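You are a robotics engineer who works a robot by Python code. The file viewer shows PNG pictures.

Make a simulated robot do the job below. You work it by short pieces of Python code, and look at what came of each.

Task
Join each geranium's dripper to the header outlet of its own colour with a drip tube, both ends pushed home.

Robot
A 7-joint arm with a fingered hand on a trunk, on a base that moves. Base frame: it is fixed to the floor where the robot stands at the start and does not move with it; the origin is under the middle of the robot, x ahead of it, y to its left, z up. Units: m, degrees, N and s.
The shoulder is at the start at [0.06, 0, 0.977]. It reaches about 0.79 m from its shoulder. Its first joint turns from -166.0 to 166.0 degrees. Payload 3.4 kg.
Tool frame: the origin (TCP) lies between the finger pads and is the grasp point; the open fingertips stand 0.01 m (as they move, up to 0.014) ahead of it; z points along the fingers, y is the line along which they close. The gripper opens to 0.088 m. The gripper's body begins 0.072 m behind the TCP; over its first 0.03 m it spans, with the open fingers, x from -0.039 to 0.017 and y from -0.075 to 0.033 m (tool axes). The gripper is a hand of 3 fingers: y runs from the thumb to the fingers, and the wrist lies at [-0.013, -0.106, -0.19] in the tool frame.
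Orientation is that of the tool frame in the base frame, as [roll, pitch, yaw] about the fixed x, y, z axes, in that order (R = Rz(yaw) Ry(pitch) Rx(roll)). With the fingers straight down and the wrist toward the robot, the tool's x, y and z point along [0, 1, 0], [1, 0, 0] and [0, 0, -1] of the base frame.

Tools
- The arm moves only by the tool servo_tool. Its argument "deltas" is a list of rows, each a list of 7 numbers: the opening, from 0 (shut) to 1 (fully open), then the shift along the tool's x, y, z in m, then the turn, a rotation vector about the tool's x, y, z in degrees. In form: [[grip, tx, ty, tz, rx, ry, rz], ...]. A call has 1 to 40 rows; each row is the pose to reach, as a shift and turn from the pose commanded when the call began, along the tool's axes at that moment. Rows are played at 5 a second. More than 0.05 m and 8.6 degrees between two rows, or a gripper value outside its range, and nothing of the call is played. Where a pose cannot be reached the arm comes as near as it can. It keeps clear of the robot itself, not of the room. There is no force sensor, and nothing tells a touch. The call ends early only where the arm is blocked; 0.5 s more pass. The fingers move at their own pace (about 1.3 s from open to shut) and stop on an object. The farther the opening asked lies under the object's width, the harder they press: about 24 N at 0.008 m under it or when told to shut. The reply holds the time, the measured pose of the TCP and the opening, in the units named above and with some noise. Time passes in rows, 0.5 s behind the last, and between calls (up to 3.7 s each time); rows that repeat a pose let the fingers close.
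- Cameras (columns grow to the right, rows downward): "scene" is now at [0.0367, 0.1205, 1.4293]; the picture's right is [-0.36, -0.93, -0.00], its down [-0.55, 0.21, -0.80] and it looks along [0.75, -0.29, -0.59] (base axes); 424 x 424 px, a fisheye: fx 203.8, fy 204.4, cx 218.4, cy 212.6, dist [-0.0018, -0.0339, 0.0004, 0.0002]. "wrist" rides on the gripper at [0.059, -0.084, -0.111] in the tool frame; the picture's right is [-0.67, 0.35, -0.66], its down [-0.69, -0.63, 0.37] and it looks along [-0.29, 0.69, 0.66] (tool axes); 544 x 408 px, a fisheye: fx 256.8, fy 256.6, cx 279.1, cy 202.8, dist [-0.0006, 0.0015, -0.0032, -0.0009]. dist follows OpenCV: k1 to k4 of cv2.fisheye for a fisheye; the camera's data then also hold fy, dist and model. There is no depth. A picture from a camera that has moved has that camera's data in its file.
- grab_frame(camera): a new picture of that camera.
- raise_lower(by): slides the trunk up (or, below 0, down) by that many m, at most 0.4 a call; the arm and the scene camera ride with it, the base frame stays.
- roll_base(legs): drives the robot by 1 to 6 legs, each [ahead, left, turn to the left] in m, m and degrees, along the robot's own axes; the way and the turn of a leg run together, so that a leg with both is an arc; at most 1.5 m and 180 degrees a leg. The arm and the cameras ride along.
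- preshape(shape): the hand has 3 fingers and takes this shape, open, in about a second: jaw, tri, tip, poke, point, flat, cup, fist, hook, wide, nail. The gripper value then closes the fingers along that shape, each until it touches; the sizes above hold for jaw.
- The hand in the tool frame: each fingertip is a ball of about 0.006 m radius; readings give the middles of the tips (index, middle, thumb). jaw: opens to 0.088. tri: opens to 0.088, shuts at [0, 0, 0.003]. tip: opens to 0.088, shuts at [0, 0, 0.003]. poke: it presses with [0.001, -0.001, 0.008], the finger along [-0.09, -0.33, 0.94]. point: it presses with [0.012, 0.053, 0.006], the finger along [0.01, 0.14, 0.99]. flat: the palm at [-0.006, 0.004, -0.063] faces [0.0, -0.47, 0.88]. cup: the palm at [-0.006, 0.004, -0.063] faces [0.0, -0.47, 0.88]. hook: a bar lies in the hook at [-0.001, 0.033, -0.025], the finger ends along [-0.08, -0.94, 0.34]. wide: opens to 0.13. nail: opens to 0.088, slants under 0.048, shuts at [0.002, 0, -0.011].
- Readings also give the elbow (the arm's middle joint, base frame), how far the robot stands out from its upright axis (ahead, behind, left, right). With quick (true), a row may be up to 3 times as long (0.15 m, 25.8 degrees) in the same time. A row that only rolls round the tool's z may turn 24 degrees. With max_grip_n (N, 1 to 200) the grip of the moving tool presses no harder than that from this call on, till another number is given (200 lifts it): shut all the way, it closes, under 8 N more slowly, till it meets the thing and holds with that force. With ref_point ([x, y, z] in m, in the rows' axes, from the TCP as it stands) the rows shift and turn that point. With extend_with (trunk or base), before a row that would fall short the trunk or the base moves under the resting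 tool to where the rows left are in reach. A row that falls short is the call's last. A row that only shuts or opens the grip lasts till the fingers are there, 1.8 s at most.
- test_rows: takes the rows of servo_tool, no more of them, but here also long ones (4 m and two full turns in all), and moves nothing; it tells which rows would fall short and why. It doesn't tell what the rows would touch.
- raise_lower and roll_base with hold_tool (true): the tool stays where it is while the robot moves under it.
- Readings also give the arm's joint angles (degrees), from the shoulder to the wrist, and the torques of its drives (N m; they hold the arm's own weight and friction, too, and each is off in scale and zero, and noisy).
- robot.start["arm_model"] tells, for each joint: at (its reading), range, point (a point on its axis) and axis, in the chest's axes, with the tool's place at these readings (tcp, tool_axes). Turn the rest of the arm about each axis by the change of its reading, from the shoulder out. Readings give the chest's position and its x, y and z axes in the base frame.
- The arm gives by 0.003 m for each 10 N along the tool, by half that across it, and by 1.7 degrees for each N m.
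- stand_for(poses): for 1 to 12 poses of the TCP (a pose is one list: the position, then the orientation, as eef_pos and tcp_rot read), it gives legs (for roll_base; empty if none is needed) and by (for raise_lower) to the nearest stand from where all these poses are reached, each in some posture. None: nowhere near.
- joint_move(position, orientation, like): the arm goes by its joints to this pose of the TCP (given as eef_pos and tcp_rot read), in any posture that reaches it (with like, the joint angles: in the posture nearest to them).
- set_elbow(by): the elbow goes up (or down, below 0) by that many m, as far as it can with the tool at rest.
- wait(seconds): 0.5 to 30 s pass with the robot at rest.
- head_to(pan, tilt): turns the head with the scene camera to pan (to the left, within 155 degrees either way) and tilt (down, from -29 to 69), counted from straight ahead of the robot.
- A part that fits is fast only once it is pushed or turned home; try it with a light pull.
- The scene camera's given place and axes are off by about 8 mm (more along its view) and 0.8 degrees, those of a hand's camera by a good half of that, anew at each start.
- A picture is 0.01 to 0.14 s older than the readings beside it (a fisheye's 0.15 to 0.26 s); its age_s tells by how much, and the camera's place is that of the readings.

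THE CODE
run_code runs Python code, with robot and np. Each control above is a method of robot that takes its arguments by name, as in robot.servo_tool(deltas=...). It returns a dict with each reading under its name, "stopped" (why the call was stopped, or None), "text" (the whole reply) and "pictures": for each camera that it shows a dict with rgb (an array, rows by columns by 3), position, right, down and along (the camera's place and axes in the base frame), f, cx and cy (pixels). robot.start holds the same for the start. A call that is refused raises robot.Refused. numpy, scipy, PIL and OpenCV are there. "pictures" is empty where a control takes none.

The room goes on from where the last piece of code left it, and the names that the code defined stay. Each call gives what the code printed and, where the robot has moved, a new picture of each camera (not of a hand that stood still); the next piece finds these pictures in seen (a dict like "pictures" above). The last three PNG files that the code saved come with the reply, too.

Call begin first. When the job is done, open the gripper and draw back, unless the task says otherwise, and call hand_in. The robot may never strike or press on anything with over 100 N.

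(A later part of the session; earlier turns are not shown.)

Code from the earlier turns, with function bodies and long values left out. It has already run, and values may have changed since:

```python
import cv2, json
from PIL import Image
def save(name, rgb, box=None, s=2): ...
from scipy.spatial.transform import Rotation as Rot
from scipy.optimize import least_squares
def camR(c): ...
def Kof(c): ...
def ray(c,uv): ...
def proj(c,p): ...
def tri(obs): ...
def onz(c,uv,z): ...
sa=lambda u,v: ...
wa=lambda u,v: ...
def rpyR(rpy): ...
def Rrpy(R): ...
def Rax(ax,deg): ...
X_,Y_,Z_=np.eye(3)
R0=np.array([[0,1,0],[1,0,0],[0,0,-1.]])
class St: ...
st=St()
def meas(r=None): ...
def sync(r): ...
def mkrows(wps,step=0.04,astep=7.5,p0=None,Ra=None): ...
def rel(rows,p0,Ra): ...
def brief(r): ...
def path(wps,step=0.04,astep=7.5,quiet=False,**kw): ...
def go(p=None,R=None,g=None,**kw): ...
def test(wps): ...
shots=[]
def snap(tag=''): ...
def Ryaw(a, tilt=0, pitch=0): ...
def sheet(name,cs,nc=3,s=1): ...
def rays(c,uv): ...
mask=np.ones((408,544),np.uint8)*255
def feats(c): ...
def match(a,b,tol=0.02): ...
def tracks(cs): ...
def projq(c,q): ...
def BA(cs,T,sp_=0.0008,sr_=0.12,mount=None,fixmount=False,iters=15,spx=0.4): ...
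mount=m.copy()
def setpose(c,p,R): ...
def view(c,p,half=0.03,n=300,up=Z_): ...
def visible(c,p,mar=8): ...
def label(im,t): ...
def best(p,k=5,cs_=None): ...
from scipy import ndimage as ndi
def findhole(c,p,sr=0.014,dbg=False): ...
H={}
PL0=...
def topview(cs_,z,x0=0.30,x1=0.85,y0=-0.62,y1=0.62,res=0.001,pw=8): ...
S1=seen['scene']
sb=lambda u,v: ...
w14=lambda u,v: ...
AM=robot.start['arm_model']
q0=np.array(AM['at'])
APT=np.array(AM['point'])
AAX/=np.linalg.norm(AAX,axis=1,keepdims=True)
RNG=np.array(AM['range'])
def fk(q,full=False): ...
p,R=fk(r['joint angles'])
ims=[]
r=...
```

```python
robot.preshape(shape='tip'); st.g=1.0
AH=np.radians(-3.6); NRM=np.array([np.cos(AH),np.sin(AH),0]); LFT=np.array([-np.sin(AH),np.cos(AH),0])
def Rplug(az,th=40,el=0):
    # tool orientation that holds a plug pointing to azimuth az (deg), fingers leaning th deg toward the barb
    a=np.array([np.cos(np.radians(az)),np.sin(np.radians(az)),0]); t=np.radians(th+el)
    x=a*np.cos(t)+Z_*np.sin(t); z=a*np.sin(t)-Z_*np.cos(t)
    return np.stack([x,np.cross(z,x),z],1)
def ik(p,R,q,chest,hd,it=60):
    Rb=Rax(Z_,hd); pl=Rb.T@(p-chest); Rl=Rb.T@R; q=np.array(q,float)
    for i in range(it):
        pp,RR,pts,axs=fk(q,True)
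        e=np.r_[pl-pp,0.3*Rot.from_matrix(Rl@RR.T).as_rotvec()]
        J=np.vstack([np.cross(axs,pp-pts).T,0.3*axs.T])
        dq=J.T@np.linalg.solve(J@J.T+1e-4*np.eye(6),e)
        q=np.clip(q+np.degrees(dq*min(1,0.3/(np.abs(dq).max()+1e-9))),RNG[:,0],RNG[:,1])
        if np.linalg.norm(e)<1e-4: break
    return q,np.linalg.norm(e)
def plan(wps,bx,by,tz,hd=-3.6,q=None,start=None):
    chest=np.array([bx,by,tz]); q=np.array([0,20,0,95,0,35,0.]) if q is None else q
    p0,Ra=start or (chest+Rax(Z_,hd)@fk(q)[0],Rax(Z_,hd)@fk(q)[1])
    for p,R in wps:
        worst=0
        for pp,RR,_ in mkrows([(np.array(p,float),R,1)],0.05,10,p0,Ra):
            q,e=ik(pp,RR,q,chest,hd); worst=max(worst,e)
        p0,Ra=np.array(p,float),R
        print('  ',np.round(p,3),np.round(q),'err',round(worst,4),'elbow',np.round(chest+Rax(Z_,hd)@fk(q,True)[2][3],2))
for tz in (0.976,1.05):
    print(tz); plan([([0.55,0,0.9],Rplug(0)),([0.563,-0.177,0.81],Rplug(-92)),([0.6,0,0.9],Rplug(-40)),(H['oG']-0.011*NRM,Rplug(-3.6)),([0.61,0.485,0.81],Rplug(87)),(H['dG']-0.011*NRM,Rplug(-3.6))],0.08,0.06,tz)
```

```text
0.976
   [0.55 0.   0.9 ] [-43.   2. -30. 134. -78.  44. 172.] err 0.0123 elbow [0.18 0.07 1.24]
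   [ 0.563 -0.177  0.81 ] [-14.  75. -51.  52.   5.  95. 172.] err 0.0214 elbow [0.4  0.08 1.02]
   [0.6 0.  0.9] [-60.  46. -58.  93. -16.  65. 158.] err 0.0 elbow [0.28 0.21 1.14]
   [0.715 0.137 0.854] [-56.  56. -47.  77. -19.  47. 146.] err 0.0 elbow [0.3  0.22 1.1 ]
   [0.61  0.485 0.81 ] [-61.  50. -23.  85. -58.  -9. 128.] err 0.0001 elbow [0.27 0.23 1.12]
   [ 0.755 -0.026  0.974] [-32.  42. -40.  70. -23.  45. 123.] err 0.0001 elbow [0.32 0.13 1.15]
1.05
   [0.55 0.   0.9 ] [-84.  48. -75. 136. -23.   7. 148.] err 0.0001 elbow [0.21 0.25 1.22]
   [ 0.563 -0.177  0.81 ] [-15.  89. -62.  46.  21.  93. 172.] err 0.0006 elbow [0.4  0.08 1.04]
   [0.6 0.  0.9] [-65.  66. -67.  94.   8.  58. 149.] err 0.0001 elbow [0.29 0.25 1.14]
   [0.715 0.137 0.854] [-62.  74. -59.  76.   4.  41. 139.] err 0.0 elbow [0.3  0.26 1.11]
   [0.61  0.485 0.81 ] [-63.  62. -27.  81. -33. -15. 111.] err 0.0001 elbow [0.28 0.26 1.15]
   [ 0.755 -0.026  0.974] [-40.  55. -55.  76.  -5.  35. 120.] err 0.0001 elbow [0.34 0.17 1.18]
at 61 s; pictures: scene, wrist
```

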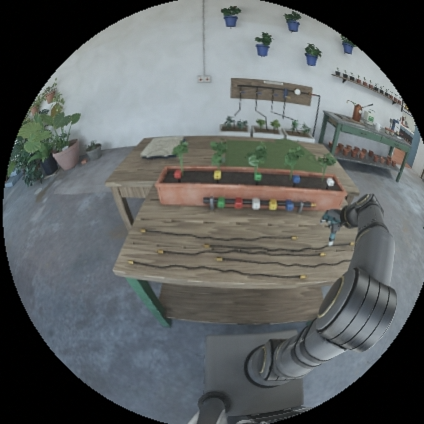

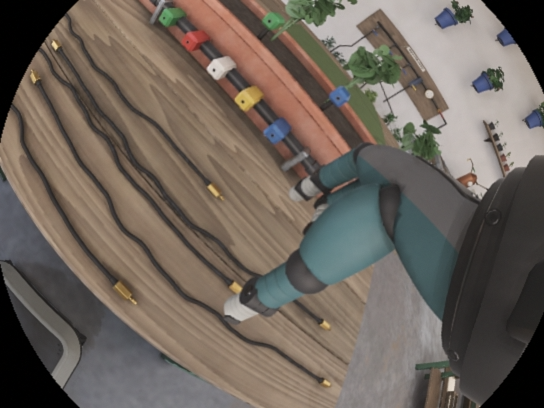

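```python
rng=np.random.default_rng(0)
def sols(p,R,bx,by,tz,hd=-3.6,n=40):
    out=[]
    for i in range(n):
        q=rng.uniform([-100,0,-80,30,-160,-110,-170],[100,80,80,130,160,110,170])
        q,e=ik(np.array(p,float),R,q,np.array([bx,by,tz]),hd,80)
        el=(np.array([bx,by,tz])+Rax(Z_,hd)@fk(q,True)[2][3])
        if e<2e-4 and el[2]>0.98: out.append((np.min(np.minimum(q-RNG[:,0],RNG[:,1]-q)),q,el))
    out.sort(key=lambda t:-t[0]); return out
for by in (0.0,0.15,-0.15):
  for nm,p,R in (('1R',[0.563,-0.177,0.81],Rplug(-92)),('oG',H['oG']-0.011*NRM,Rplug(-3.6))):
    o=sols(p,R,0.08+0.063*by,by,1.0); print(by,nm,len(o))
    for sg in (1,-1):
        for mg,q,el in [t for t in o if t[1][5]*sg>0][:2]: print('    ',round(mg),np.round(q),np.round(el,2))
```

```text
0.0 1R 30
     12 [   5.   66.    8.   56.  -39.  102. -160.] [ 0.39 -0.04  1.08]
     10 [   2.   65.    1.   56.  -34.  101. -162.] [ 0.39 -0.03  1.08]
     15 [  -0.   65.   -3.   56.  149. -100.   17.] [ 0.39 -0.02  1.08]
     15 [ -28.   89.  -77.   56. -147. -100.  -14.] [0.39 0.07 1.  ]
0.0 oG 30
     40 [-67.  78. -71.  66.  19.  55. 131.] [0.28 0.21 1.04]
     37 [-66.  74. -66.  66.  11.  54. 135.] [0.29 0.21 1.06]
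     45 [-28.  55.   9.  66. 114. -70. -12.] [0.35 0.1  1.12]
     44 [-32.  55.   2.  66. 120. -67. -13.] [0.34 0.11 1.12]
0.15 1R 14
     4 [  1.  81. -49.  39.   2.  93. 168.] [0.41 0.1  1.02]
     3 [  1.  81. -47.  39.   0.  93. 169.] [0.41 0.1  1.02]
     19 [ 13.  74.  -9.  39. 145. -96.  -0.] [0.4  0.06 1.04]
     19 [ 15.  74.  -6.  39. 142. -96.   0.] [0.4  0.06 1.04]
0.15 oG 30
     50 [-62.  68. -69.  90.  18.  31. 118.] [0.31 0.34 1.08]
     29 [-67.  89. -88.  90.  58.  43.  94.] [0.3  0.36 1.  ]
     57 [-11.  42.   8.  90. 104. -53.  -8.] [0.35 0.18 1.17]
     55 [  1.  44.  24.  90.  95. -60.  -6.] [0.35 0.14 1.17]
-0.15 1R 17
     5 [ -25.   74.  -26.   44.   -2.  110. -161.] [ 0.38 -0.07  1.04]
     5 [ -31.   77.  -42.   44.   10.  110. -167.] [ 0.37 -0.06  1.03]
     4 [ -16.   71.   -3.   44.  159. -111.   27.] [ 0.38 -0.1   1.05]
     2 [ -37.   85.  -66.   44. -149. -113.    4.] [ 0.37 -0.04  1.01]
-0.15 oG 0
at 61 s; pictures: none, as the robot has not moved
```

```python
pA=np.array([0.48,-0.05,1.03]);RA=Rplug(-30)
o=sols(pA,RA,0,0,0.976,0)
for mg,q,el in [t for t in o if t[1][5]<0][:5]: print('    ',round(mg),np.round(q),np.round(el,2))
ql=[t for t in o if t[1][5]<0 and t[1][4]>0 and t[2][2]>1.15][0][1]; print(ql)
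go([0.42,-0.1,1.08],R0)
r=robot.joint_move(position=pA.tolist(),orientation=Rrpy(RA).tolist(),like=ql.tolist()); sync(r); print(r['text'])
```

```text
33 [-37.   8. -22. 100. 130. -82. -19.] [0.12 0.03 1.23]
     33 [-43.   8. -29. 100. 131. -81. -20.] [0.12 0.03 1.23]
     32 [-31.   8. -15. 100. 129. -83. -19.] [0.12 0.03 1.23]
     32 [-22.   7.  -6. 100. 128. -83. -18.] [0.12 0.02 1.23]
     31 [-52.   9. -39. 100. 133. -80. -21.] [0.12 0.04 1.23]
[-37.1709   7.9963 -22.1506 100.3785 130.3108 -82.1052 -19.2032]
t 63.7 pos [ 0.419  -0.1003  1.078 ] rpy [179.8, 0.0, 90.1] w 0.0851 err mm [-1.  -0.3 -2. ] deg [ 0.  -0.2  0.1] q [5.0, -15.4, -15.5, 105.7, 10.5, 54.7, -24.7] stop None
t: 67.0
eef_pos: [0.4801, -0.0505, 1.0296]
tcp_rot: [-179.8, -40.0, -30.2]
width: 0.0857
shape: tip
fingertips: [[-0.0004, 0.048, 0.0016], [-0.0074, -0.0025, -0.0391], [0.0002, -0.0503, 0.0013]]
joint angles: [-36.6, 8.3, -21.8, 100.2, 130.4, -81.9, -19.2]
joint torques: [-0.11, -6.27, -0.26, -4.75, -0.47, -0.22, -0.05]
elbow: [0.1223, 0.0303, 1.2294]
trunk travel left (down, up): [-0.45, 0.14]
robot x, y, heading: [-0.0014, -0.0005, -0.3]
stands out: [0.517, 0.245, 0.237, 0.237]
chest position: [-0.0005, 0.0017, 0.9766]
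chest axes: [[1.0, 0.0, 0.0003], [0.0, 1.0, -0.0007], [-0.0003, 0.0007, 1.0]]
head pan, tilt: [-0.1, 42.0]
at 67 s; pictures: scene, wrist
```

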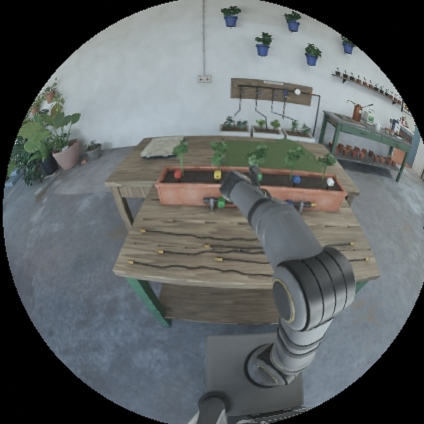

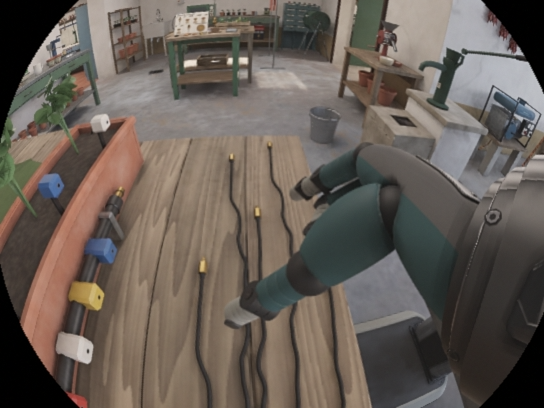

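```python
def base_to(xp,yp,hd=-3.6):
    # target in table-aligned coordinates
    r=st.last; x,y,h=r['robot x, y, heading']; t=xp*NRM+yp*LFT
    if abs(hd-h)>1.0:
        r=robot.roll_base(legs=[[0,0,float(hd-h)]]); x,y,h=r['robot x, y, heading']
    d=Rax(Z_,-h)@(t-np.array([x,y,0]))
    r=robot.roll_base(legs=[[float(d[0]),float(d[1]),0]]); sync(r)
    x,y,h=r['robot x, y, heading']; print('base',r['robot x, y, heading'],'table frame',np.array([x,y,0])@NRM,np.array([x,y,0])@LFT,r['stopped'],'chest',r['chest position'])
    return r
r=base_to(0.07,0.06); print(r['text'])
```

```text
base [0.0778, 0.0566, -3.4] table frame 0.07409253606636038 0.06137341524842075 None chest [0.08, 0.0557, 0.976]
t: 69.2
eef_pos: [0.5576, -0.0238, 1.0292]
tcp_rot: [179.9, -39.9, -33.5]
width: 0.0857
shape: tip
fingertips: [[-0.0004, 0.048, 0.0016], [-0.0074, -0.0025, -0.0391], [0.0002, -0.0503, 0.0013]]
joint angles: [-36.6, 8.4, -21.8, 100.1, 130.4, -81.9, -19.3]
joint torques: [-0.27, -6.21, -0.39, -4.62, -0.54, -0.14, -0.03]
elbow: [0.2049, 0.0795, 1.2286]
trunk travel left (down, up): [-0.45, 0.14]
robot x, y, heading: [0.0778, 0.0566, -3.4]
stands out: [0.517, 0.279, 0.281, 0.277]
chest position: [0.08, 0.0557, 0.976]
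chest axes: [[0.9982, -0.0603, 0.0002], [0.0603, 0.9982, -0.0008], [-0.0002, 0.0008, 1.0]]
head pan, tilt: [-0.1, 42.0]
at 69 s; pictures: scene, wrist
```

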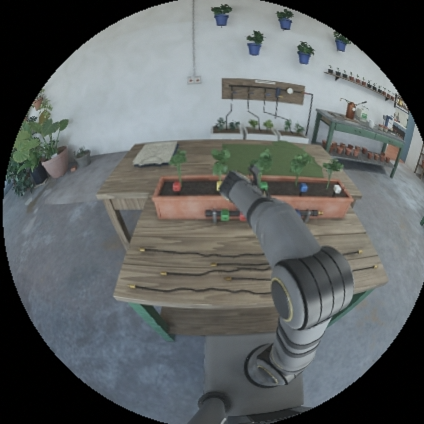

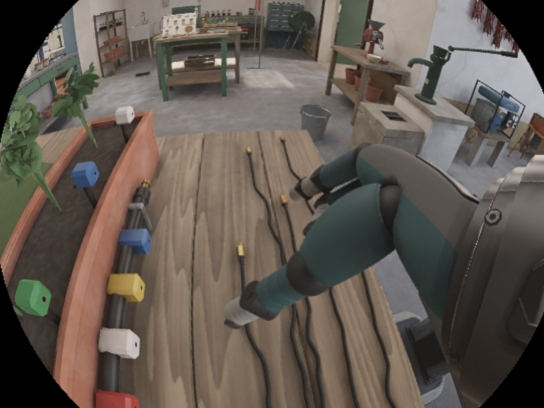

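```python
def applymount(c):
    p,R=c.get('raw',(c['position'],camR(c)))
    setpose(c,p+R@mount[:3],R@Rot.from_rotvec(mount[3:]).as_matrix())
_snap=snap
def snap(tag=''):
    c=_snap(tag); applymount(c); c['cp'],c['cR']=st.p.copy(),st.R.copy(); return c
for c in shots[19:]: applymount(c)
RI=Rplug(-3.6)
L=[([0.58,0.05,0.95],RI),(H['oG']-0.08*NRM+[0,0,0.02],RI),(H['oR']-0.07*NRM+[0,0,0.0],RI),(H['oY']-0.08*NRM+[0,0,0.02],RI),([0.60,-0.12,0.90],Rplug(-45)),([0.563,-0.14,0.90],Rplug(-92)),([0.563,-0.177,0.85],Rplug(-92))]
rr=test(L)
n0=len(shots)
if 'every row' in rr['text']:
  for p,R in L:
    go(p,R,0.3); snap('s')
  sheet('a.png',shots[n0+1:n0+7],3)
```

```text
every row is in reach
fingertips at the last pose, as now bent (base frame): [[0.514, -0.176, 0.849], [0.566, -0.147, 0.876], [0.612, -0.179, 0.85]]
t 70.6 pos [0.5765 0.0517 0.9509] rpy [179.8, -40.2, -3.2] w 0.0279 err mm [-3.5  1.7  0.9] deg [-0.2 -0.2  0.3] q [-39.9, 4.9, -16.9, 119.3, 117.6, -56.8, -15.8] stop None
t 72.8 pos [0.6471 0.1409 0.8755] rpy [179.8, -40.2, -3.3] w 0.026 err mm [ 1.2 -0.4  1.9] deg [-0.2 -0.2  0.2] q [-40.9, 32.6, -11.8, 96.4, 122.9, -57.8, -9.6] stop None
t 74.5 pos [0.6511 0.0606 0.8567] rpy [179.9, -40.2, -3.4] w 0.026 err mm [-0.  -0.1  3.3] deg [-0.1 -0.2  0.1] q [-36.2, 31.2, -18.1, 104.4, 117.2, -45.8, -7.8] stop None
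t 76.5 pos [ 0.63   -0.0986  0.8741] rpy [179.9, -40.1, -3.4] w 0.026 err mm [-1.1 -0.1  0.8] deg [-0.1 -0.1  0.1] q [-22.6, 23.0, -27.7, 114.8, 103.0, -27.7, -9.8] stop None
t 78.6 pos [ 0.5996 -0.1201  0.9003] rpy [-179.7, -40.0, -45.0] w 0.026 err mm [-0.4 -0.1  0.3] deg [ 0.2 -0.2  0.2] q [-21.7, 33.0, -24.1, 93.0, 136.2, -65.8, -11.6] stop None
t 81.0 pos [ 0.5621 -0.1392  0.9   ] rpy [-179.8, -39.7, -92.2] w 0.026 err mm [-0.9  0.8  0. ] deg [ 0.3 -0.2 -0.1] q [-4.8, 54.8, -17.0, 54.2, 154.6, -106.7, 3.2] stop None
t 83.0 pos [ 0.5647 -0.1772  0.8493] rpy [-179.8, -39.7, -92.1] w 0.026 err mm [ 1.7 -0.2 -0.7] deg [ 0.3 -0.2  0. ] q [1.4, 61.2, -12.5, 52.0, 151.4, -101.4, 4.6] stop None
at 84 s; pictures: scene, wrist, a.png
```

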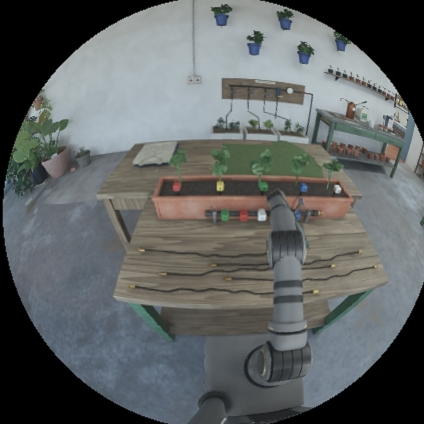

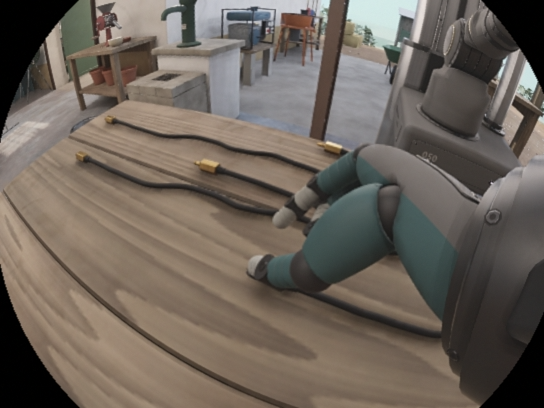

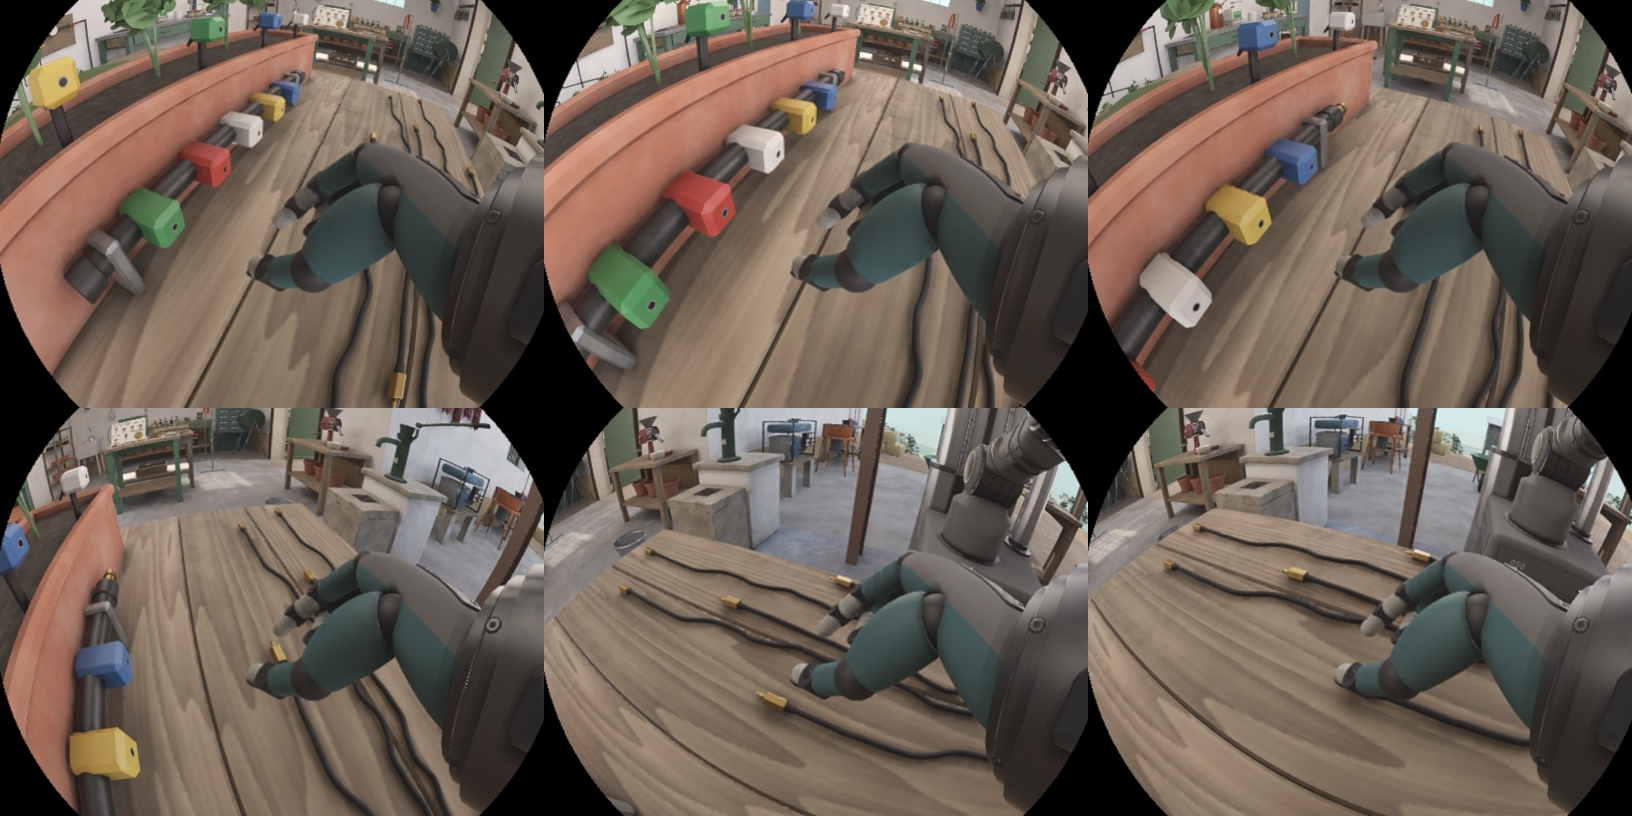

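```python
def faceview(c,p,half=0.015,n=120):
    g=(np.arange(n)-(n-1)/2)/n*2*half
    Pw=p-g[None,:,None]*LFT-g[:,None,None]*Z_
    uv=proj(c,Pw).astype(np.float32)
    return cv2.remap(c['rgb'],uv[...,0],uv[...,1],cv2.INTER_CUBIC)
def findhole2(c,p,sr=0.006):
    n=120;half=0.015;s=n/(2*half)
    d=c['position']-p; D=np.linalg.norm(d); graz=-(d@NRM)/D
    if graz<0.15: return None,0
    g=faceview(c,p,half,n).astype(np.float32).max(2)
    ang=np.linspace(0,2*np.pi,12,endpoint=False); gs=ndi.gaussian_filter(g,0.0005*s)
    ring=np.min([ndi.shift(gs,(0.0052*s*np.sin(a),0.0052*s*np.cos(a)),order=1,mode='nearest') for a in ang],0)
    sc=ring-ndi.gaussian_filter(g,0.001*s)
    Y,X=np.mgrid[:n,:n]; sc[np.hypot(X-n/2,Y-n/2)>sr*s]=-99
    y,x=np.unravel_index(sc.argmax(),sc.shape); q=sc.max()
    for it in range(5):
        d=np.hypot(X-x,Y-y); bg=np.percentile(g[(d>0.0045*s)&(d<0.006*s)],30); lo=g[d<0.002*s].min()
        w=np.clip((bg-g)/max(bg-lo,1)-0.35,0,0.4)*(d<0.0048*s)
        if w.sum()==0: return None,0
        x,y=(w*X).sum()/w.sum(),(w*Y).sum()/w.sum()
    return proj(c,p-(x-(n-1)/2)/s*LFT-(y-(n-1)/2)/s*Z_),q
mask_open=mask.copy()
mask=mask_open.copy(); cv2.fillPoly(mask,[np.array([[238,262],[262,200],[300,180],[330,230],[300,300],[255,295]])],0)
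cs=shots[:20]+shots[n0:]
for c in cs[19:]: feats(c)
T=tracks(cs)
def holetracks(cs,keys=None):
    out=[]
    for k in (keys or H):
        o=[]
        for i,c in enumerate(cs):
            if visible(c,H[k]) and np.linalg.norm(c['position']-H[k])<0.42:
                uv,q=findhole2(c,H[k])
                if q>35: o.append((i,uv))
        out.append((H[k].copy(),o))
    return out
HT=holetracks(cs); print([len(t[1]) for t in HT])
raws=[]
for c in cs:
    e=dict(c); e['position']=c['raw'][0]; e['right'],e['down'],e['along']=c['raw'][1].T; raws.append(e)
m,d,Xp,(PP,RR)=BA(raws,T+HT*3,sp_=0.0007,sr_=0.08,mount=mount)
print(np.round(d*np.array([1e3]*3+[57.3]*3),2)[19:])
print(np.c_[Xp[-10:],(Xp[-10:]-np.array(list(H.values())))*1e3])
tb=Xp[(Xp[:,0]>0.38)&(Xp[:,0]<0.7)&(np.abs(Xp[:,1])<0.5)&(np.abs(Xp[:,2]-0.8)<0.04)]
A=np.c_[np.ones(len(tb)),tb[:,0]-0.55,tb[:,1]]
sol=least_squares(lambda x:A@x-tb[:,2],[0.8,0,0],loss='cauchy',f_scale=0.001); print(len(tb),sol.x,np.median(np.abs(sol.fun)))
```

```text
[9, 6, 7, 13, 7, 3, 6, 5, 7, 4]
median px 0.21963203662248942 mount [-0.727   4.7534 -2.1704] [-0.3468  0.0672 -0.1377] sd [0.3238 0.3909 0.5848 0.0242 0.0269 0.0331]
[[-0.22  0.12 -0.46 -0.01 -0.02 -0.09]
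 [-0.55  1.23 -0.53 -0.01 -0.07 -0.1 ]
 [ 0.36 -0.09 -0.26  0.01  0.11  0.06]
 [ 0.55 -0.33 -0.19  0.05  0.09 -0.01]
 [ 0.1  -0.19 -0.33 -0.01 -0.01  0.  ]
 [-0.57 -0.2   0.08  0.03 -0.01  0.04]
 [-0.19 -0.33  0.24 -0.04 -0.09 -0.04]
 [-0.22 -0.44  0.74 -0.01  0.   -0.05]]
[[ 0.7258  0.1363  0.8504  0.078  -0.0005 -3.1594]
 [ 0.7212  0.0564  0.8502  0.2279  0.1028 -3.2401]
 [ 0.7163 -0.0234  0.8501  0.4459  0.3026 -3.4596]
 [ 0.7115 -0.1032  0.85    0.5793  0.29   -3.306 ]
 [ 0.7066 -0.1831  0.85    0.6693  0.2131 -3.4133]
 [ 0.7888  0.3323  0.9702  0.2189 -0.1768 -3.2083]
 [ 0.777   0.153   0.97    0.092  -0.1619 -3.4846]
 [ 0.7658 -0.0265  0.97   -0.1047  0.0612 -3.6238]
 [ 0.755  -0.2061  0.97    1.0199  0.1022 -3.6571]
 [ 0.7441 -0.3857  0.97    1.4788 -0.2    -3.9562]]
295 [ 0.8004 -0.0005  0.0011] 0.0010332854760655152
at 84 s; pictures: none, as the robot has not moved
```

```python
mount=m.copy(); ZT=0.8003
for c in shots: applymount(c)
for c,p,R in zip(cs,PP,RR): setpose(c,p,R)
for k,p in zip(list(H),Xp[-10:]): H[k]=p.copy()
CP=np.mean([c['tR'].T@(c['position']-c['tp']) for c in cs],0); CR=Rot.from_matrix([c['tR'].T@camR(c) for c in cs]).mean().as_matrix(); print(CP)
def toolof(c):
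    R=camR(c)@CR.T; return c['position']-R@CP,R
def toolcam(c):
    e=dict(c); e['position']=CP.copy(); e['right'],e['down'],e['along']=CR.T; return e
for c in shots[n0:]:
    p,R=toolof(c); print('true-cmd',np.round((p-c['cp'])*1e3,1),np.round(np.degrees(Rot.from_matrix(R@c['cR'].T).as_rotvec()),2),'true-read',np.round((p-c['tp'])*1e3,1))
def tipsview(c,p=[0,0,0],half=0.04,n=400):
    e=toolcam(c); im,topx,_=view(e,p,half,n,up=np.array([0.643,0,-0.766]))
    D0=np.linalg.norm(np.array(p)-CP)
    for t in c['tips']:
        q=topx(t); cv2.circle(im,tuple(int(a*16) for a in q),int(16*0.006*n/(2*half)*D0/np.linalg.norm(t-CP)),(255,0,0),1,cv2.LINE_AA,4)
    return im
ims=[tipsview(shots[3],[0,0.05,0],0.025),tipsview(shots[3],[0,-0.05,0],0.025),tipsview(shots[19],half=0.03),tipsview(shots[23],half=0.03),tipsview(shots[24],half=0.03),tipsview(shots[-1],half=0.03)]
sheet('a.png',ims,3)
```

```text
[ 0.0566 -0.0892 -0.1097]
true-cmd [-2.5  1.4  1.8] [-0.12 -0.15  0.06] true-read [1.1 0.1 0.8]
true-cmd [ 0.6 -1.4  2.9] [-0.18 -0.21  0.04] true-read [ 0.4 -1.2  0.4]
true-cmd [ 1.4 -0.9  2.9] [-0.17 -0.24  0.06] true-read [ 1.5 -0.9 -0.5]
true-cmd [-1.  -0.   1.3] [-0.13 -0.2   0.05] true-read [0.1 0.  0.5]
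true-cmd [-0.2 -0.7  1.3] [ 0.08 -0.32  0.18] true-read [ 0.1 -0.5  1. ]
true-cmd [-0.9 -1.3  0.6] [ 0.21 -0.21  0.01] true-read [ 0.2 -2.1  0.8]
true-cmd [ 1.5 -0.5 -0.9] [ 0.23 -0.23  0.02] true-read [-0.2 -0.4  0. ]
at 84 s; pictures: a.png
```

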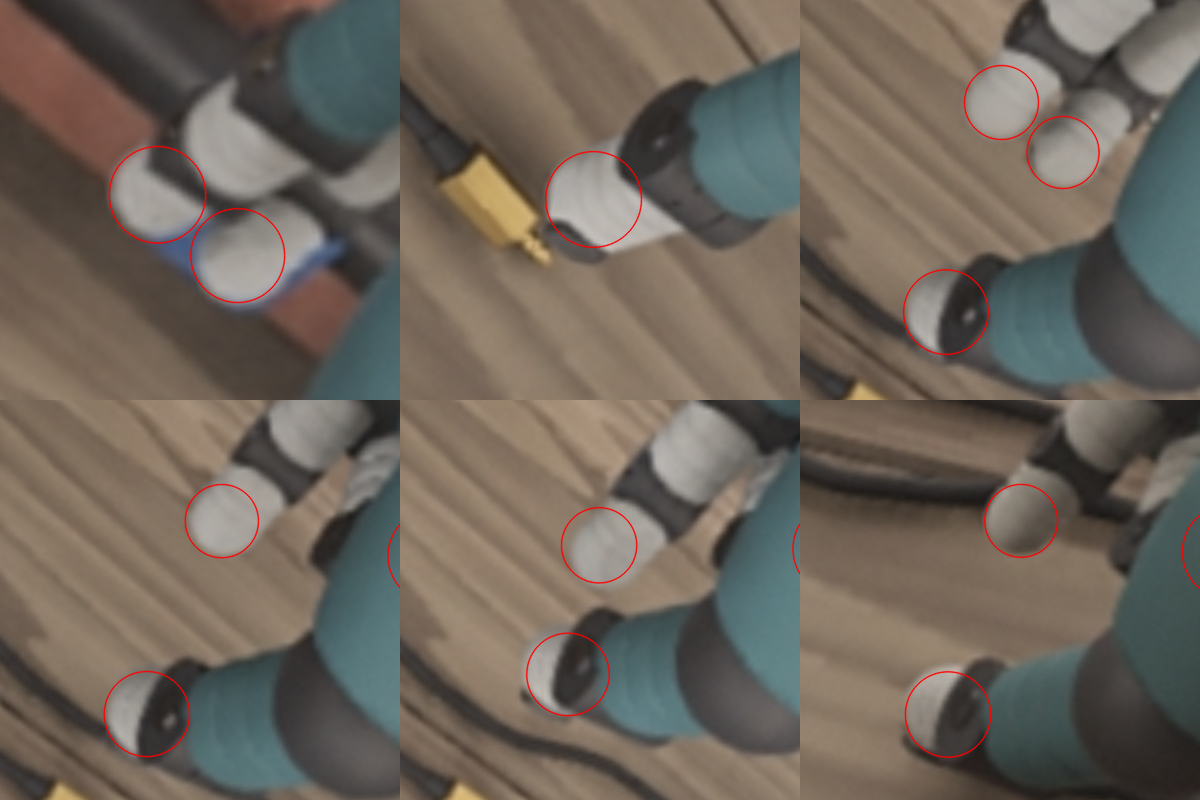

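```python
def brass(im):
    f=im.astype(np.float32); R,G,B=f[...,0],f[...,1],f[...,2]
    return (0.35*R+0.65*G-B)/(0.5*(R+G)*0.5+60)
def sdpoly(pts,Q):
    h=cv2.convexHull(pts.astype(np.float32),returnPoints=False)[:,0]; V=pts[h]; W=np.roll(V,-1,0); E=W-V
    D=Q[:,None,:]-V[None]; L2=np.maximum((E**2).sum(1),1e-12); t=np.clip((D*E).sum(2)/L2,0,1)
    d=np.linalg.norm(D-t[...,None]*E,axis=2).min(1); cr=E[:,0]*D[...,1]-E[:,1]*D[...,0]
    ins=(cr>=0).all(1)|(cr<=0).all(1); return np.where(ins,-d,d)
DIM=np.array([0.020,0.010,0.012,0.002])
def plugparts(p,R,dim=None):
    L,w,b,r=DIM if dim is None else dim
    box=np.array([[x*L/2,y*w/2,z*w/2] for x in(-1,1) for y in(-1,1) for z in(-1,1)])
    a=np.linspace(0,2*np.pi,12,endpoint=False); ring=lambda x,rr:np.c_[np.full(12,x),rr*np.cos(a),rr*np.sin(a)]
    barb=np.vstack([ring(L/2,r),ring(L/2+b-0.003,r),ring(L/2+b,r*0.7)])
    return [box@R.T+p,barb@R.T+p]
def Raz(az,el=0,roll=0): return Rax(Z_,az)@Rax(Y_,-el)@Rax(X_,roll)
def prep(c,p,half=0.03,n=90,occ=None):
    im,topx,toimg=view(c,p,half,n); b=brass(im)
    e=dict(c); e['rgb']=(mask if occ is None else occ); mk=view(e,p,half,n)[0]>128
    bg=np.median(b[mk]) if mk.any() else 0.2; hi=np.percentile(b[b>bg+0.15],50) if (b>bg+0.15).sum()>5 else bg+0.4
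    Y,X=np.mgrid[:n,:n]
    return dict(im=im,topx=topx,t=np.clip((b-bg)/(hi-bg)*1.6-0.3,0,1)[mk],Q=np.c_[X[mk],Y[mk]].astype(float),s=n/(2*half),px=np.linalg.norm(c['position']-p)/257*n/(2*half))
def silres(V,p,R,dim=None,soft=0.5):
    sd=np.min([sdpoly(V['topx'](P_),V['Q']) for P_ in plugparts(p,R,dim)],0)
    return 1/(1+np.exp(np.clip(sd/(soft*V['px']),-30,30)))-V['t']
def drawplug(c,p,R,pc=None,half=0.03,n=300,up=Z_):
    im,topx,_=view(c,p if pc is None else pc,half,n,up)
    for P_ in plugparts(p,R):
        h=cv2.convexHull((topx(P_)*16).astype(np.int32)); cv2.polylines(im,[h],True,(0,255,255),1,cv2.LINE_AA,4)
    return im
def fitplug(cs_,p0,az0,free=False,dimfit=False,occ=None):
    p0=np.array([p0[0],p0[1],ZT+DIM[1]/2 if len(p0)<3 else p0[2]]); x=np.r_[p0*1e3,az0,0,0,DIM*1e3]
    idx=[0,1,3]+([2,4] if free else [])+([6,7,8,9] if dimfit else [])
    for soft,half in ((3,0.04),(1.2,0.03),(0.4,0.028)):
        Vs=[prep(c,x[:3]/1e3+0.004*Raz(x[3])[:,0],half,70,occ) for c in cs_]
        def f(y):
            z=x.copy();z[ii]=y
            return np.concatenate([silres(V,z[:3]/1e3,Raz(*z[3:6]),z[6:]/1e3,soft) for V in Vs])
        ii=idx if soft<1 else [0,1,3]
        s=least_squares(f,x[ii],diff_step=None,x_scale=1.0,max_nfev=25); x[ii]=s.x
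    return x
for k,az in (('1R',-92),('3R',-92),('2L',88),('4L',88)):
    p=np.r_[PL0[k],0.805] if k!='1R' else np.array([0.563,-0.177,0.805])
    if k=='3R': p=np.array([0.466,-0.283,0.805])
    b=[c for c in best(p,9,cs) if all(visible(c,p+[0,dy,0]) for dy in(-0.03,0.03))][:5]
    x=fitplug(b,p,az,True,True); print(k,[c['id'] for c in b],np.round(x,2))
    if k=='1R': ims=[drawplug(c,x[:3]/1e3,Raz(*x[3:6])) for c in b]
sheet('a.png',ims,5)
```

```text
1R [3, 14, 16, 2, 4] [ 564.26 -175.09  809.03  -91.01   -5.66    0.     18.94    9.24   10.74    2.17]
3R [18, 16, 2, 33, 17] [ 467.46 -282.33  807.5   -91.03   -3.02    0.     18.21    9.84   10.87    2.3 ]
2L [5, 11, 7, 12, 6] [529.81 193.43 808.03  87.2   -2.31   0.    18.34  10.41  11.     2.15]
4L [5, 11, 12, 6, 13] [466.73 143.32 808.37  84.59  -4.97   0.    18.9    9.7   10.95   2.03]
at 84 s; pictures: a.png
```

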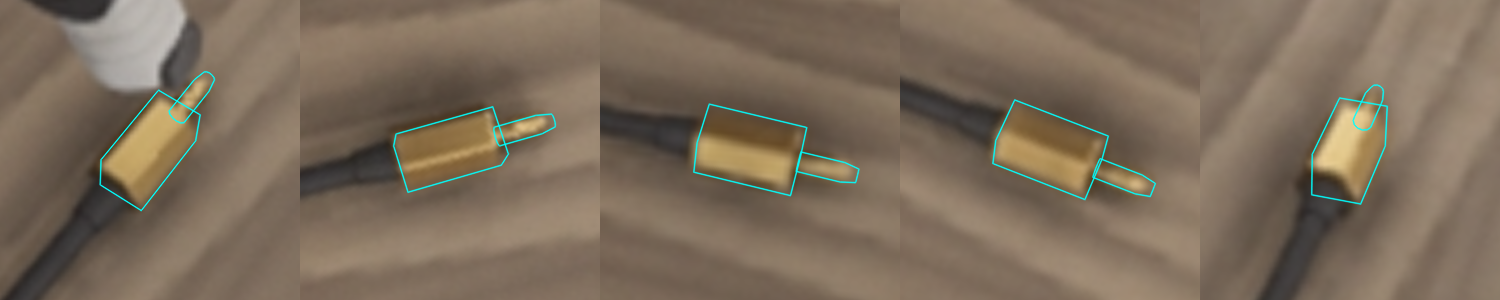

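```python
p1=np.array([0.5643,-0.1751,0.808]); Rg=Rplug(-91)
n1=len(shots)
for dp in ([0,0.035,0.03],[0.0,0.07,0.03],[-0.06,0.05,0.03]):
    go(p1+dp,Rg); snap('s')
ims=[label(view(c,p1,0.028,400)[0],c['id']) for c in shots[n1:]+[shots[14],shots[5]][:1]]+[view(shots[5],[0.5298,0.1934,0.808],0.028,400)[0],view(shots[9],[0.497,0.38,0.808],0.028,400)[0]]
sheet('a.png',ims,3)
```

```text
t 84.2 pos [ 0.5649 -0.1396  0.8363] rpy [-179.6, -39.9, -91.3] w 0.026 err mm [ 0.6  0.5 -1.7] deg [ 0.1 -0.3 -0. ] q [-2.3, 59.8, -10.7, 56.6, 152.0, -100.6, 9.3] stop None
t 85.4 pos [ 0.5638 -0.1028  0.8377] rpy [-179.8, -39.8, -91.2] w 0.026 err mm [-0.5  2.3 -0.3] deg [ 0.2 -0.2 -0.1] q [-5.5, 58.2, -9.0, 59.1, 153.1, -102.2, 13.3] stop None
t 86.8 pos [ 0.5025 -0.1235  0.8398] rpy [-179.6, -39.9, -91.2] w 0.026 err mm [-1.8  1.6  1.8] deg [ 0.1 -0.3  0.1] q [-4.7, 44.5, -9.5, 83.7, 151.1, -91.3, 16.8] stop None
at 87 s; pictures: scene, wrist, a.png
```

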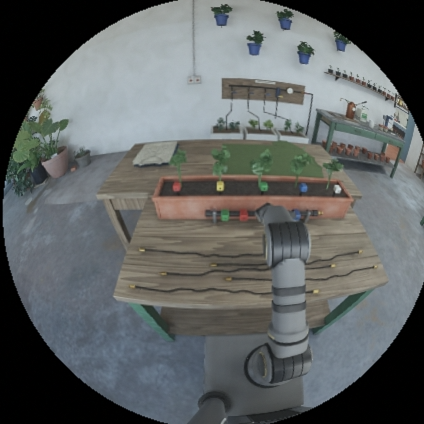

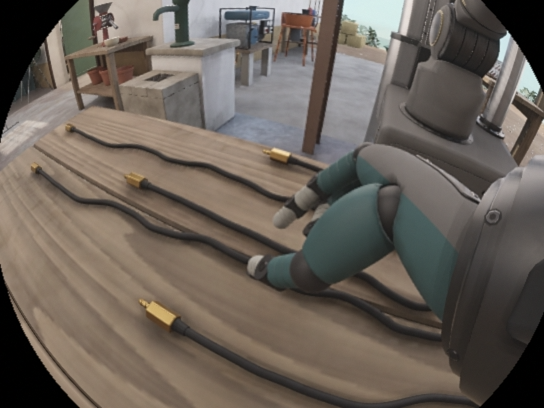

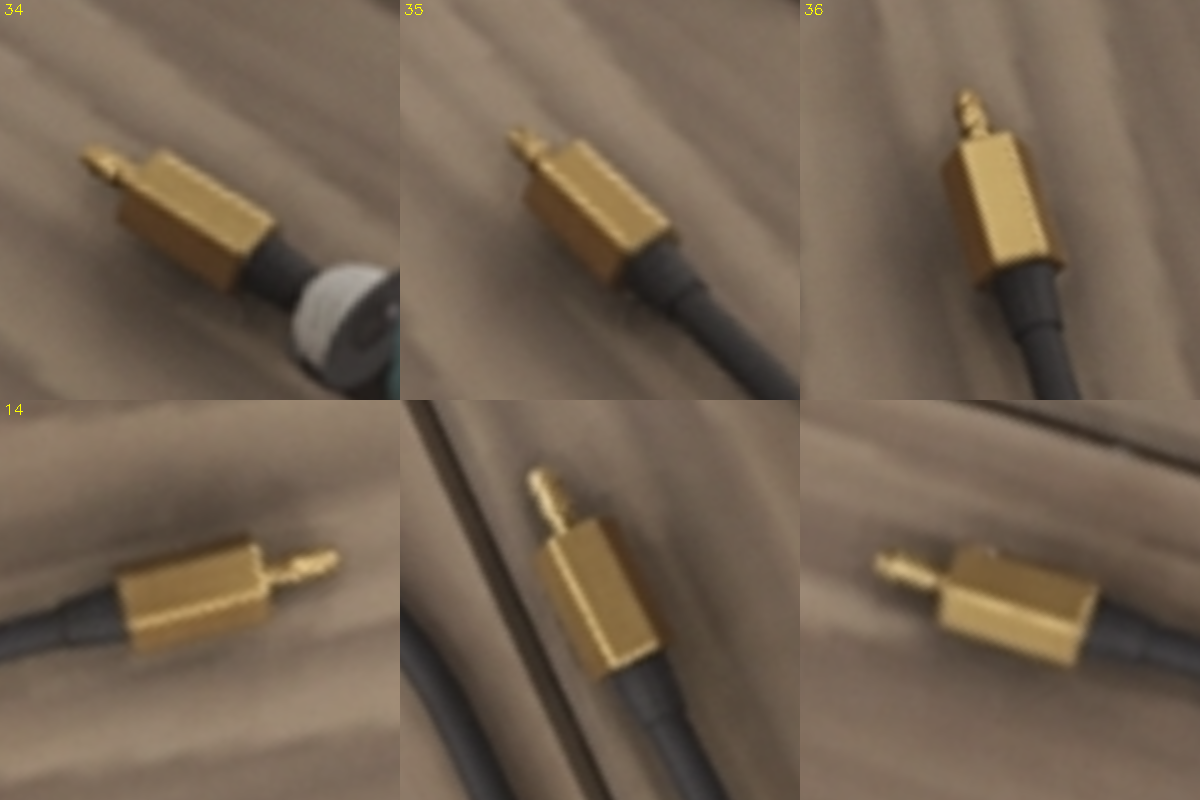

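```python
DIM=np.array([0.020,0.013,0.011,0.002])
def plugparts(p,R,dim=None):
    L,w,b,r=DIM if dim is None else dim
    a6=np.arange(6)*np.pi/3
    box=np.vstack([np.c_[np.full(6,x*L/2),w/2*np.cos(a6),w/2*np.sin(a6)] for x in(-1,1)])
    a=np.linspace(0,2*np.pi,12,endpoint=False); ring=lambda x,rr:np.c_[np.full(12,x),rr*np.cos(a),rr*np.sin(a)]
    barb=np.vstack([ring(L/2,r),ring(L/2+b-0.003,r),ring(L/2+b,r*0.5)])
    return [box@R.T+p,barb@R.T+p]
ims=[]
for k,az,p,ids in (('1R',-91,p1,[14,15,16,35,36,32]),('2L',88,[0.5298,0.1934,0.808],[5,11,7,12,6])):
    b=[shots[i] for i in ids]
    x=fitplug(b,p,az,True,True); print(k,np.round(x,2))
    if k=='1R': ims=[drawplug(c,x[:3]/1e3,Raz(*x[3:6]),half=0.025,n=350) for c in b]; x1=x
sheet('a.png',ims,3)
```

```text
1R [ 564.85 -174.9   807.58  -92.06   -2.98    0.     18.28   12.1    11.05    2.23]
2L [529.9  193.53 807.93  87.37  -2.38   0.    18.76  12.26  11.     2.14]
at 87 s; pictures: a.png
```

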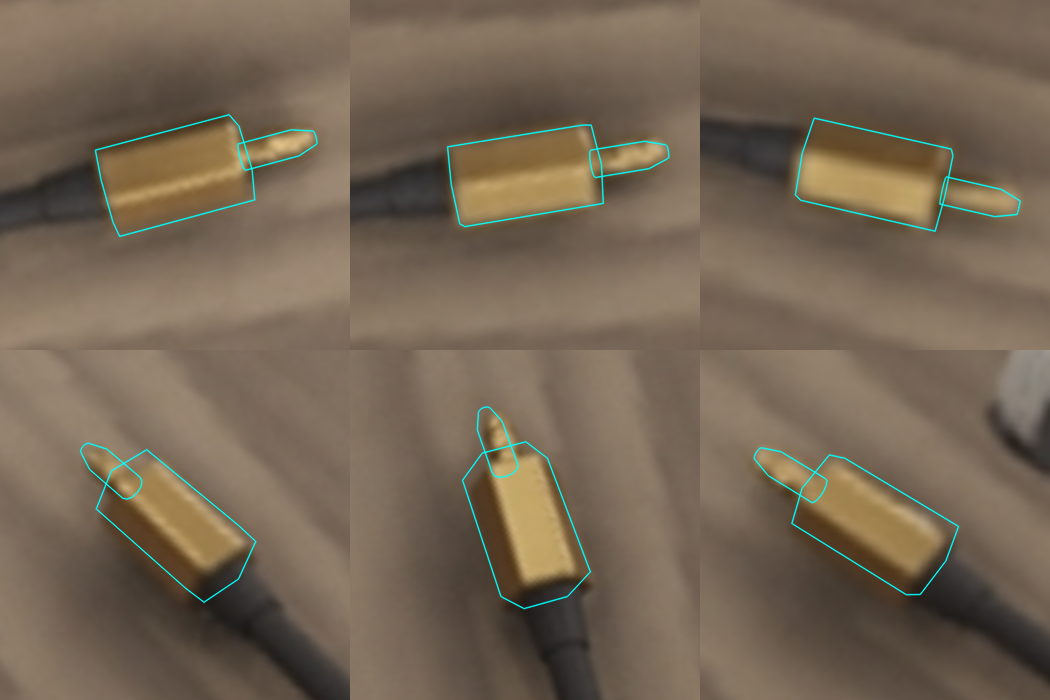

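```python
DIM=np.array([0.0185,0.0123,0.011,0.0021]); ZP=0.8076
PINCH=np.array([0,0,0.003])
st.dp=np.zeros(3); st.dR=np.eye(3)   # true minus commanded
def upd(c):
    p,R=toolof(c); st.dp=p-st.p; st.dR=R@st.R.T
def goT(p,R,g=None,**kw):
    return go(np.array(p)-st.dp,st.dR.T@R,g,**kw)
def servo_to(p,R,tol=0.0006,n=3,**kw):
    for i in range(n):
        goT(p,R,quiet=True,**kw); c=snap('servo'); upd(c); pt,Rt=toolof(c)
        print('  servo err',np.round((pt-p)*1e3,1),np.round(np.degrees(Rot.from_matrix(Rt@R.T).as_rotvec()),2),'read',np.round((c['tp']-p)*1e3,1))
        if np.linalg.norm(pt-p)<tol: break
    return c
pp=x1[:3]/1e3; az=x1[3]; Rg=Rplug(az,40,-2.5); ax=Raz(az)[:,0]
pg=pp-0.001*ax-Rg@PINCH
go(pg+[0,0,0.03],Rg,0.3); upd(snap())
c=servo_to(pg+[0,0,0.012],Rg,n=2)
c=servo_to(pg+[0,0,0.0003],Rg,n=2,step=0.004)
print(st.last['joint torques'],st.last['fingertips'])
def handview(c,half=0.035,n=420): return view(toolcam(c),[0.004,0,0.006],half,n,up=np.array([0.643,0,-0.766]))[0]
sheet('a.png',[handview(c),drawplug(c,pp,Raz(*x1[3:6]),half=0.035,n=420)],2)
```

```text
t 88.2 pos [ 0.5637 -0.1703  0.8398] rpy [179.8, -37.4, -92.1] w 0.026 err mm [-1.3  1.8 -0.2] deg [ 0.1  0.2 -0.2] q [2.9, 61.5, -9.3, 51.8, 151.0, -101.9, 4.7] stop None
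  servo err [ 0.4 -0.4 -0.3] [-0.07  0.07 -0.15] read [ 0.1  0.7 -1.5]
  servo err [-0.2 -0.6 -0.8] [ 0.29 -0.32  0.34] read [-0.3  0.4 -1.4]
  servo err [ 0.7 -0.2  0.4] [-0.14  0.22 -0.21] read [1.  0.8 0.1]
  servo err [-0.9  0.2  0.2] [-0.24  0.17 -0.15] read [-0.4  0.3 -0.2]
[-0.09, -12.76, -0.73, -3.68, -0.31, -0.37, -0.03] [[-0.0004, 0.0191, 0.0039], [-0.0072, -0.0033, -0.039], [0.0002, -0.0205, 0.0018]]
at 94 s; pictures: scene, wrist, a.png
```

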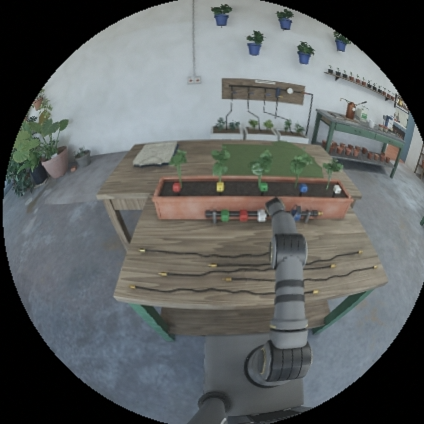

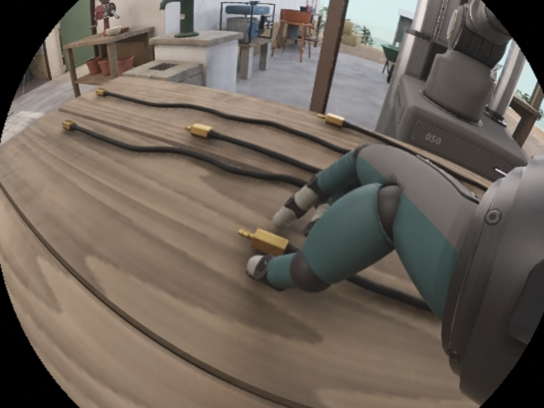

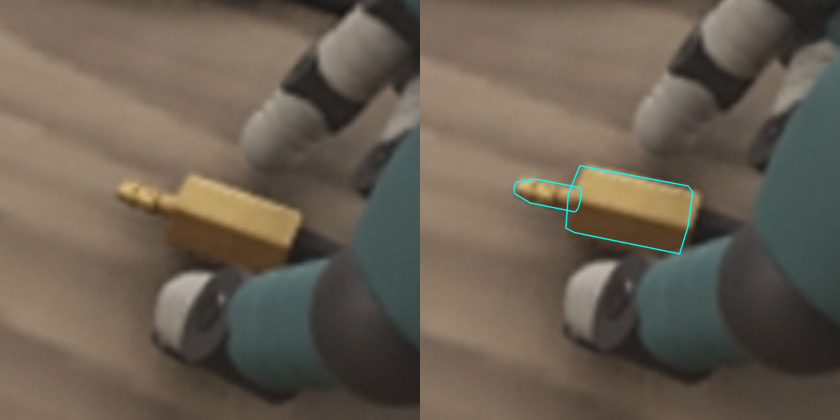

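```python
r=go(g=0.0,max_grip_n=6); a=snap('grip'); print(a['w'],a['tips'])
r=path([(st.p,st.R,0.0)]*3,max_grip_n=20); b=snap('grip'); print(b['w'],b['tips'])
go(st.p+[0,0,0.03],step=0.008); c=snap('lift'); print(c['w'],c['tips'])
sheet('a.png',[handview(a),handview(b),handview(c)],3)
```

```text
t 95.2 pos [ 0.5647 -0.1717  0.8105] rpy [-180.0, -37.2, -91.7] w 0.0052 err mm [-0.6  0.   0.7] deg [0.3 0.  0.3] q [4.9, 64.9, -5.1, 51.3, 148.4, -99.7, 7.5] stop None
0.0051 [[ 0.001   0.0095  0.0042]
 [-0.0073 -0.0027 -0.0444]
 [ 0.0013 -0.0124  0.0028]]
t 96.9 pos [ 0.5644 -0.1713  0.8103] rpy [-180.0, -37.2, -91.7] w 0.0052 err mm [-0.9  0.4  0.5] deg [0.3 0.  0.3] q [4.9, 64.8, -5.1, 51.3, 148.4, -99.8, 7.4] stop None
0.0047 [[ 0.0012  0.0067  0.0034]
 [-0.0068 -0.0016 -0.0491]
 [ 0.0022 -0.0102  0.002 ]]
t 98.7 pos [ 0.5654 -0.1704  0.8397] rpy [-180.0, -37.2, -91.7] w 0.0004 err mm [ 0.1  1.3 -0.1] deg [0.3 0.  0.3] q [4.8, 61.3, -4.9, 52.2, 147.7, -102.0, 6.0] stop None
0.0004 [[ 0.0016  0.0014  0.0035]
 [-0.007  -0.0029 -0.0438]
 [-0.0018 -0.004   0.0026]]
at 100 s; pictures: scene, wrist, a.png
```

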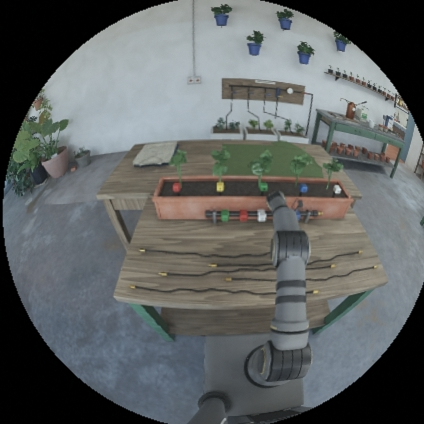

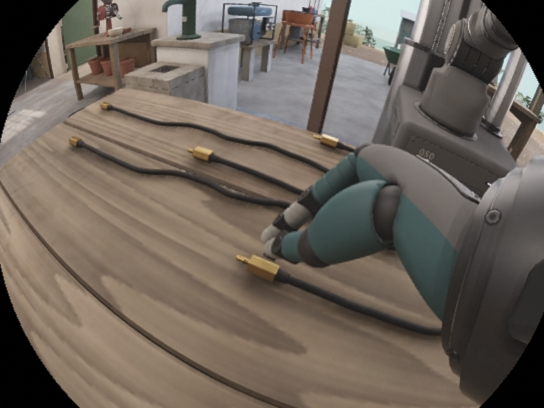

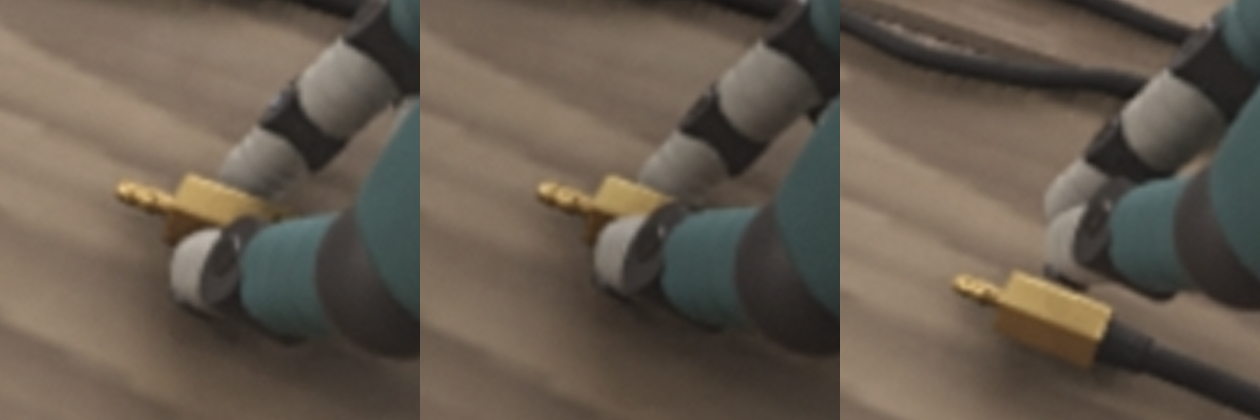

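```python
for s in shots[-4:]:
    p,R=toolof(s); print(s['tag'],(s['tips'][[0,2]]@R.T+p).round(4).tolist())
print(pp)
go(st.p+[0,0.03,0.0],g=0.3,max_grip_n=200); c2=snap()
x=fitplug([c2],np.r_[pp[:2],ZP],az); print(x)
sheet('a.png',[drawplug(c2,x[:3]/1e3,Raz(x[3],-2.5),n=420)]+[tipsview(s,half=0.025,n=420) for s in shots[-5:-1]],3)
```

```text
servo [[0.5449, -0.1732, 0.8072], [0.5845, -0.1739, 0.8091]]
grip [[0.5549, -0.1758, 0.8086], [0.5768, -0.1758, 0.8099]]
grip [[0.5577, -0.1754, 0.8099], [0.5746, -0.1758, 0.8116]]
lift [[0.5625, -0.1743, 0.8377], [0.568, -0.1712, 0.8364]]
[ 0.5649 -0.1749  0.8076]
t 102.7 pos [ 0.565 -0.141  0.842] rpy [-180.0, -37.2, -91.7] w 0.0129 err mm [-0.3  0.7  2.2] deg [0.3 0.  0.3] q [2.3, 59.8, -3.6, 54.5, 148.6, -103.2, 9.3] stop None
[ 566.2059 -175.3299  807.6     -91.2557    0.        0.       18.5      12.3      11.        2.1   ]
at 103 s; pictures: scene, wrist, a.png
```

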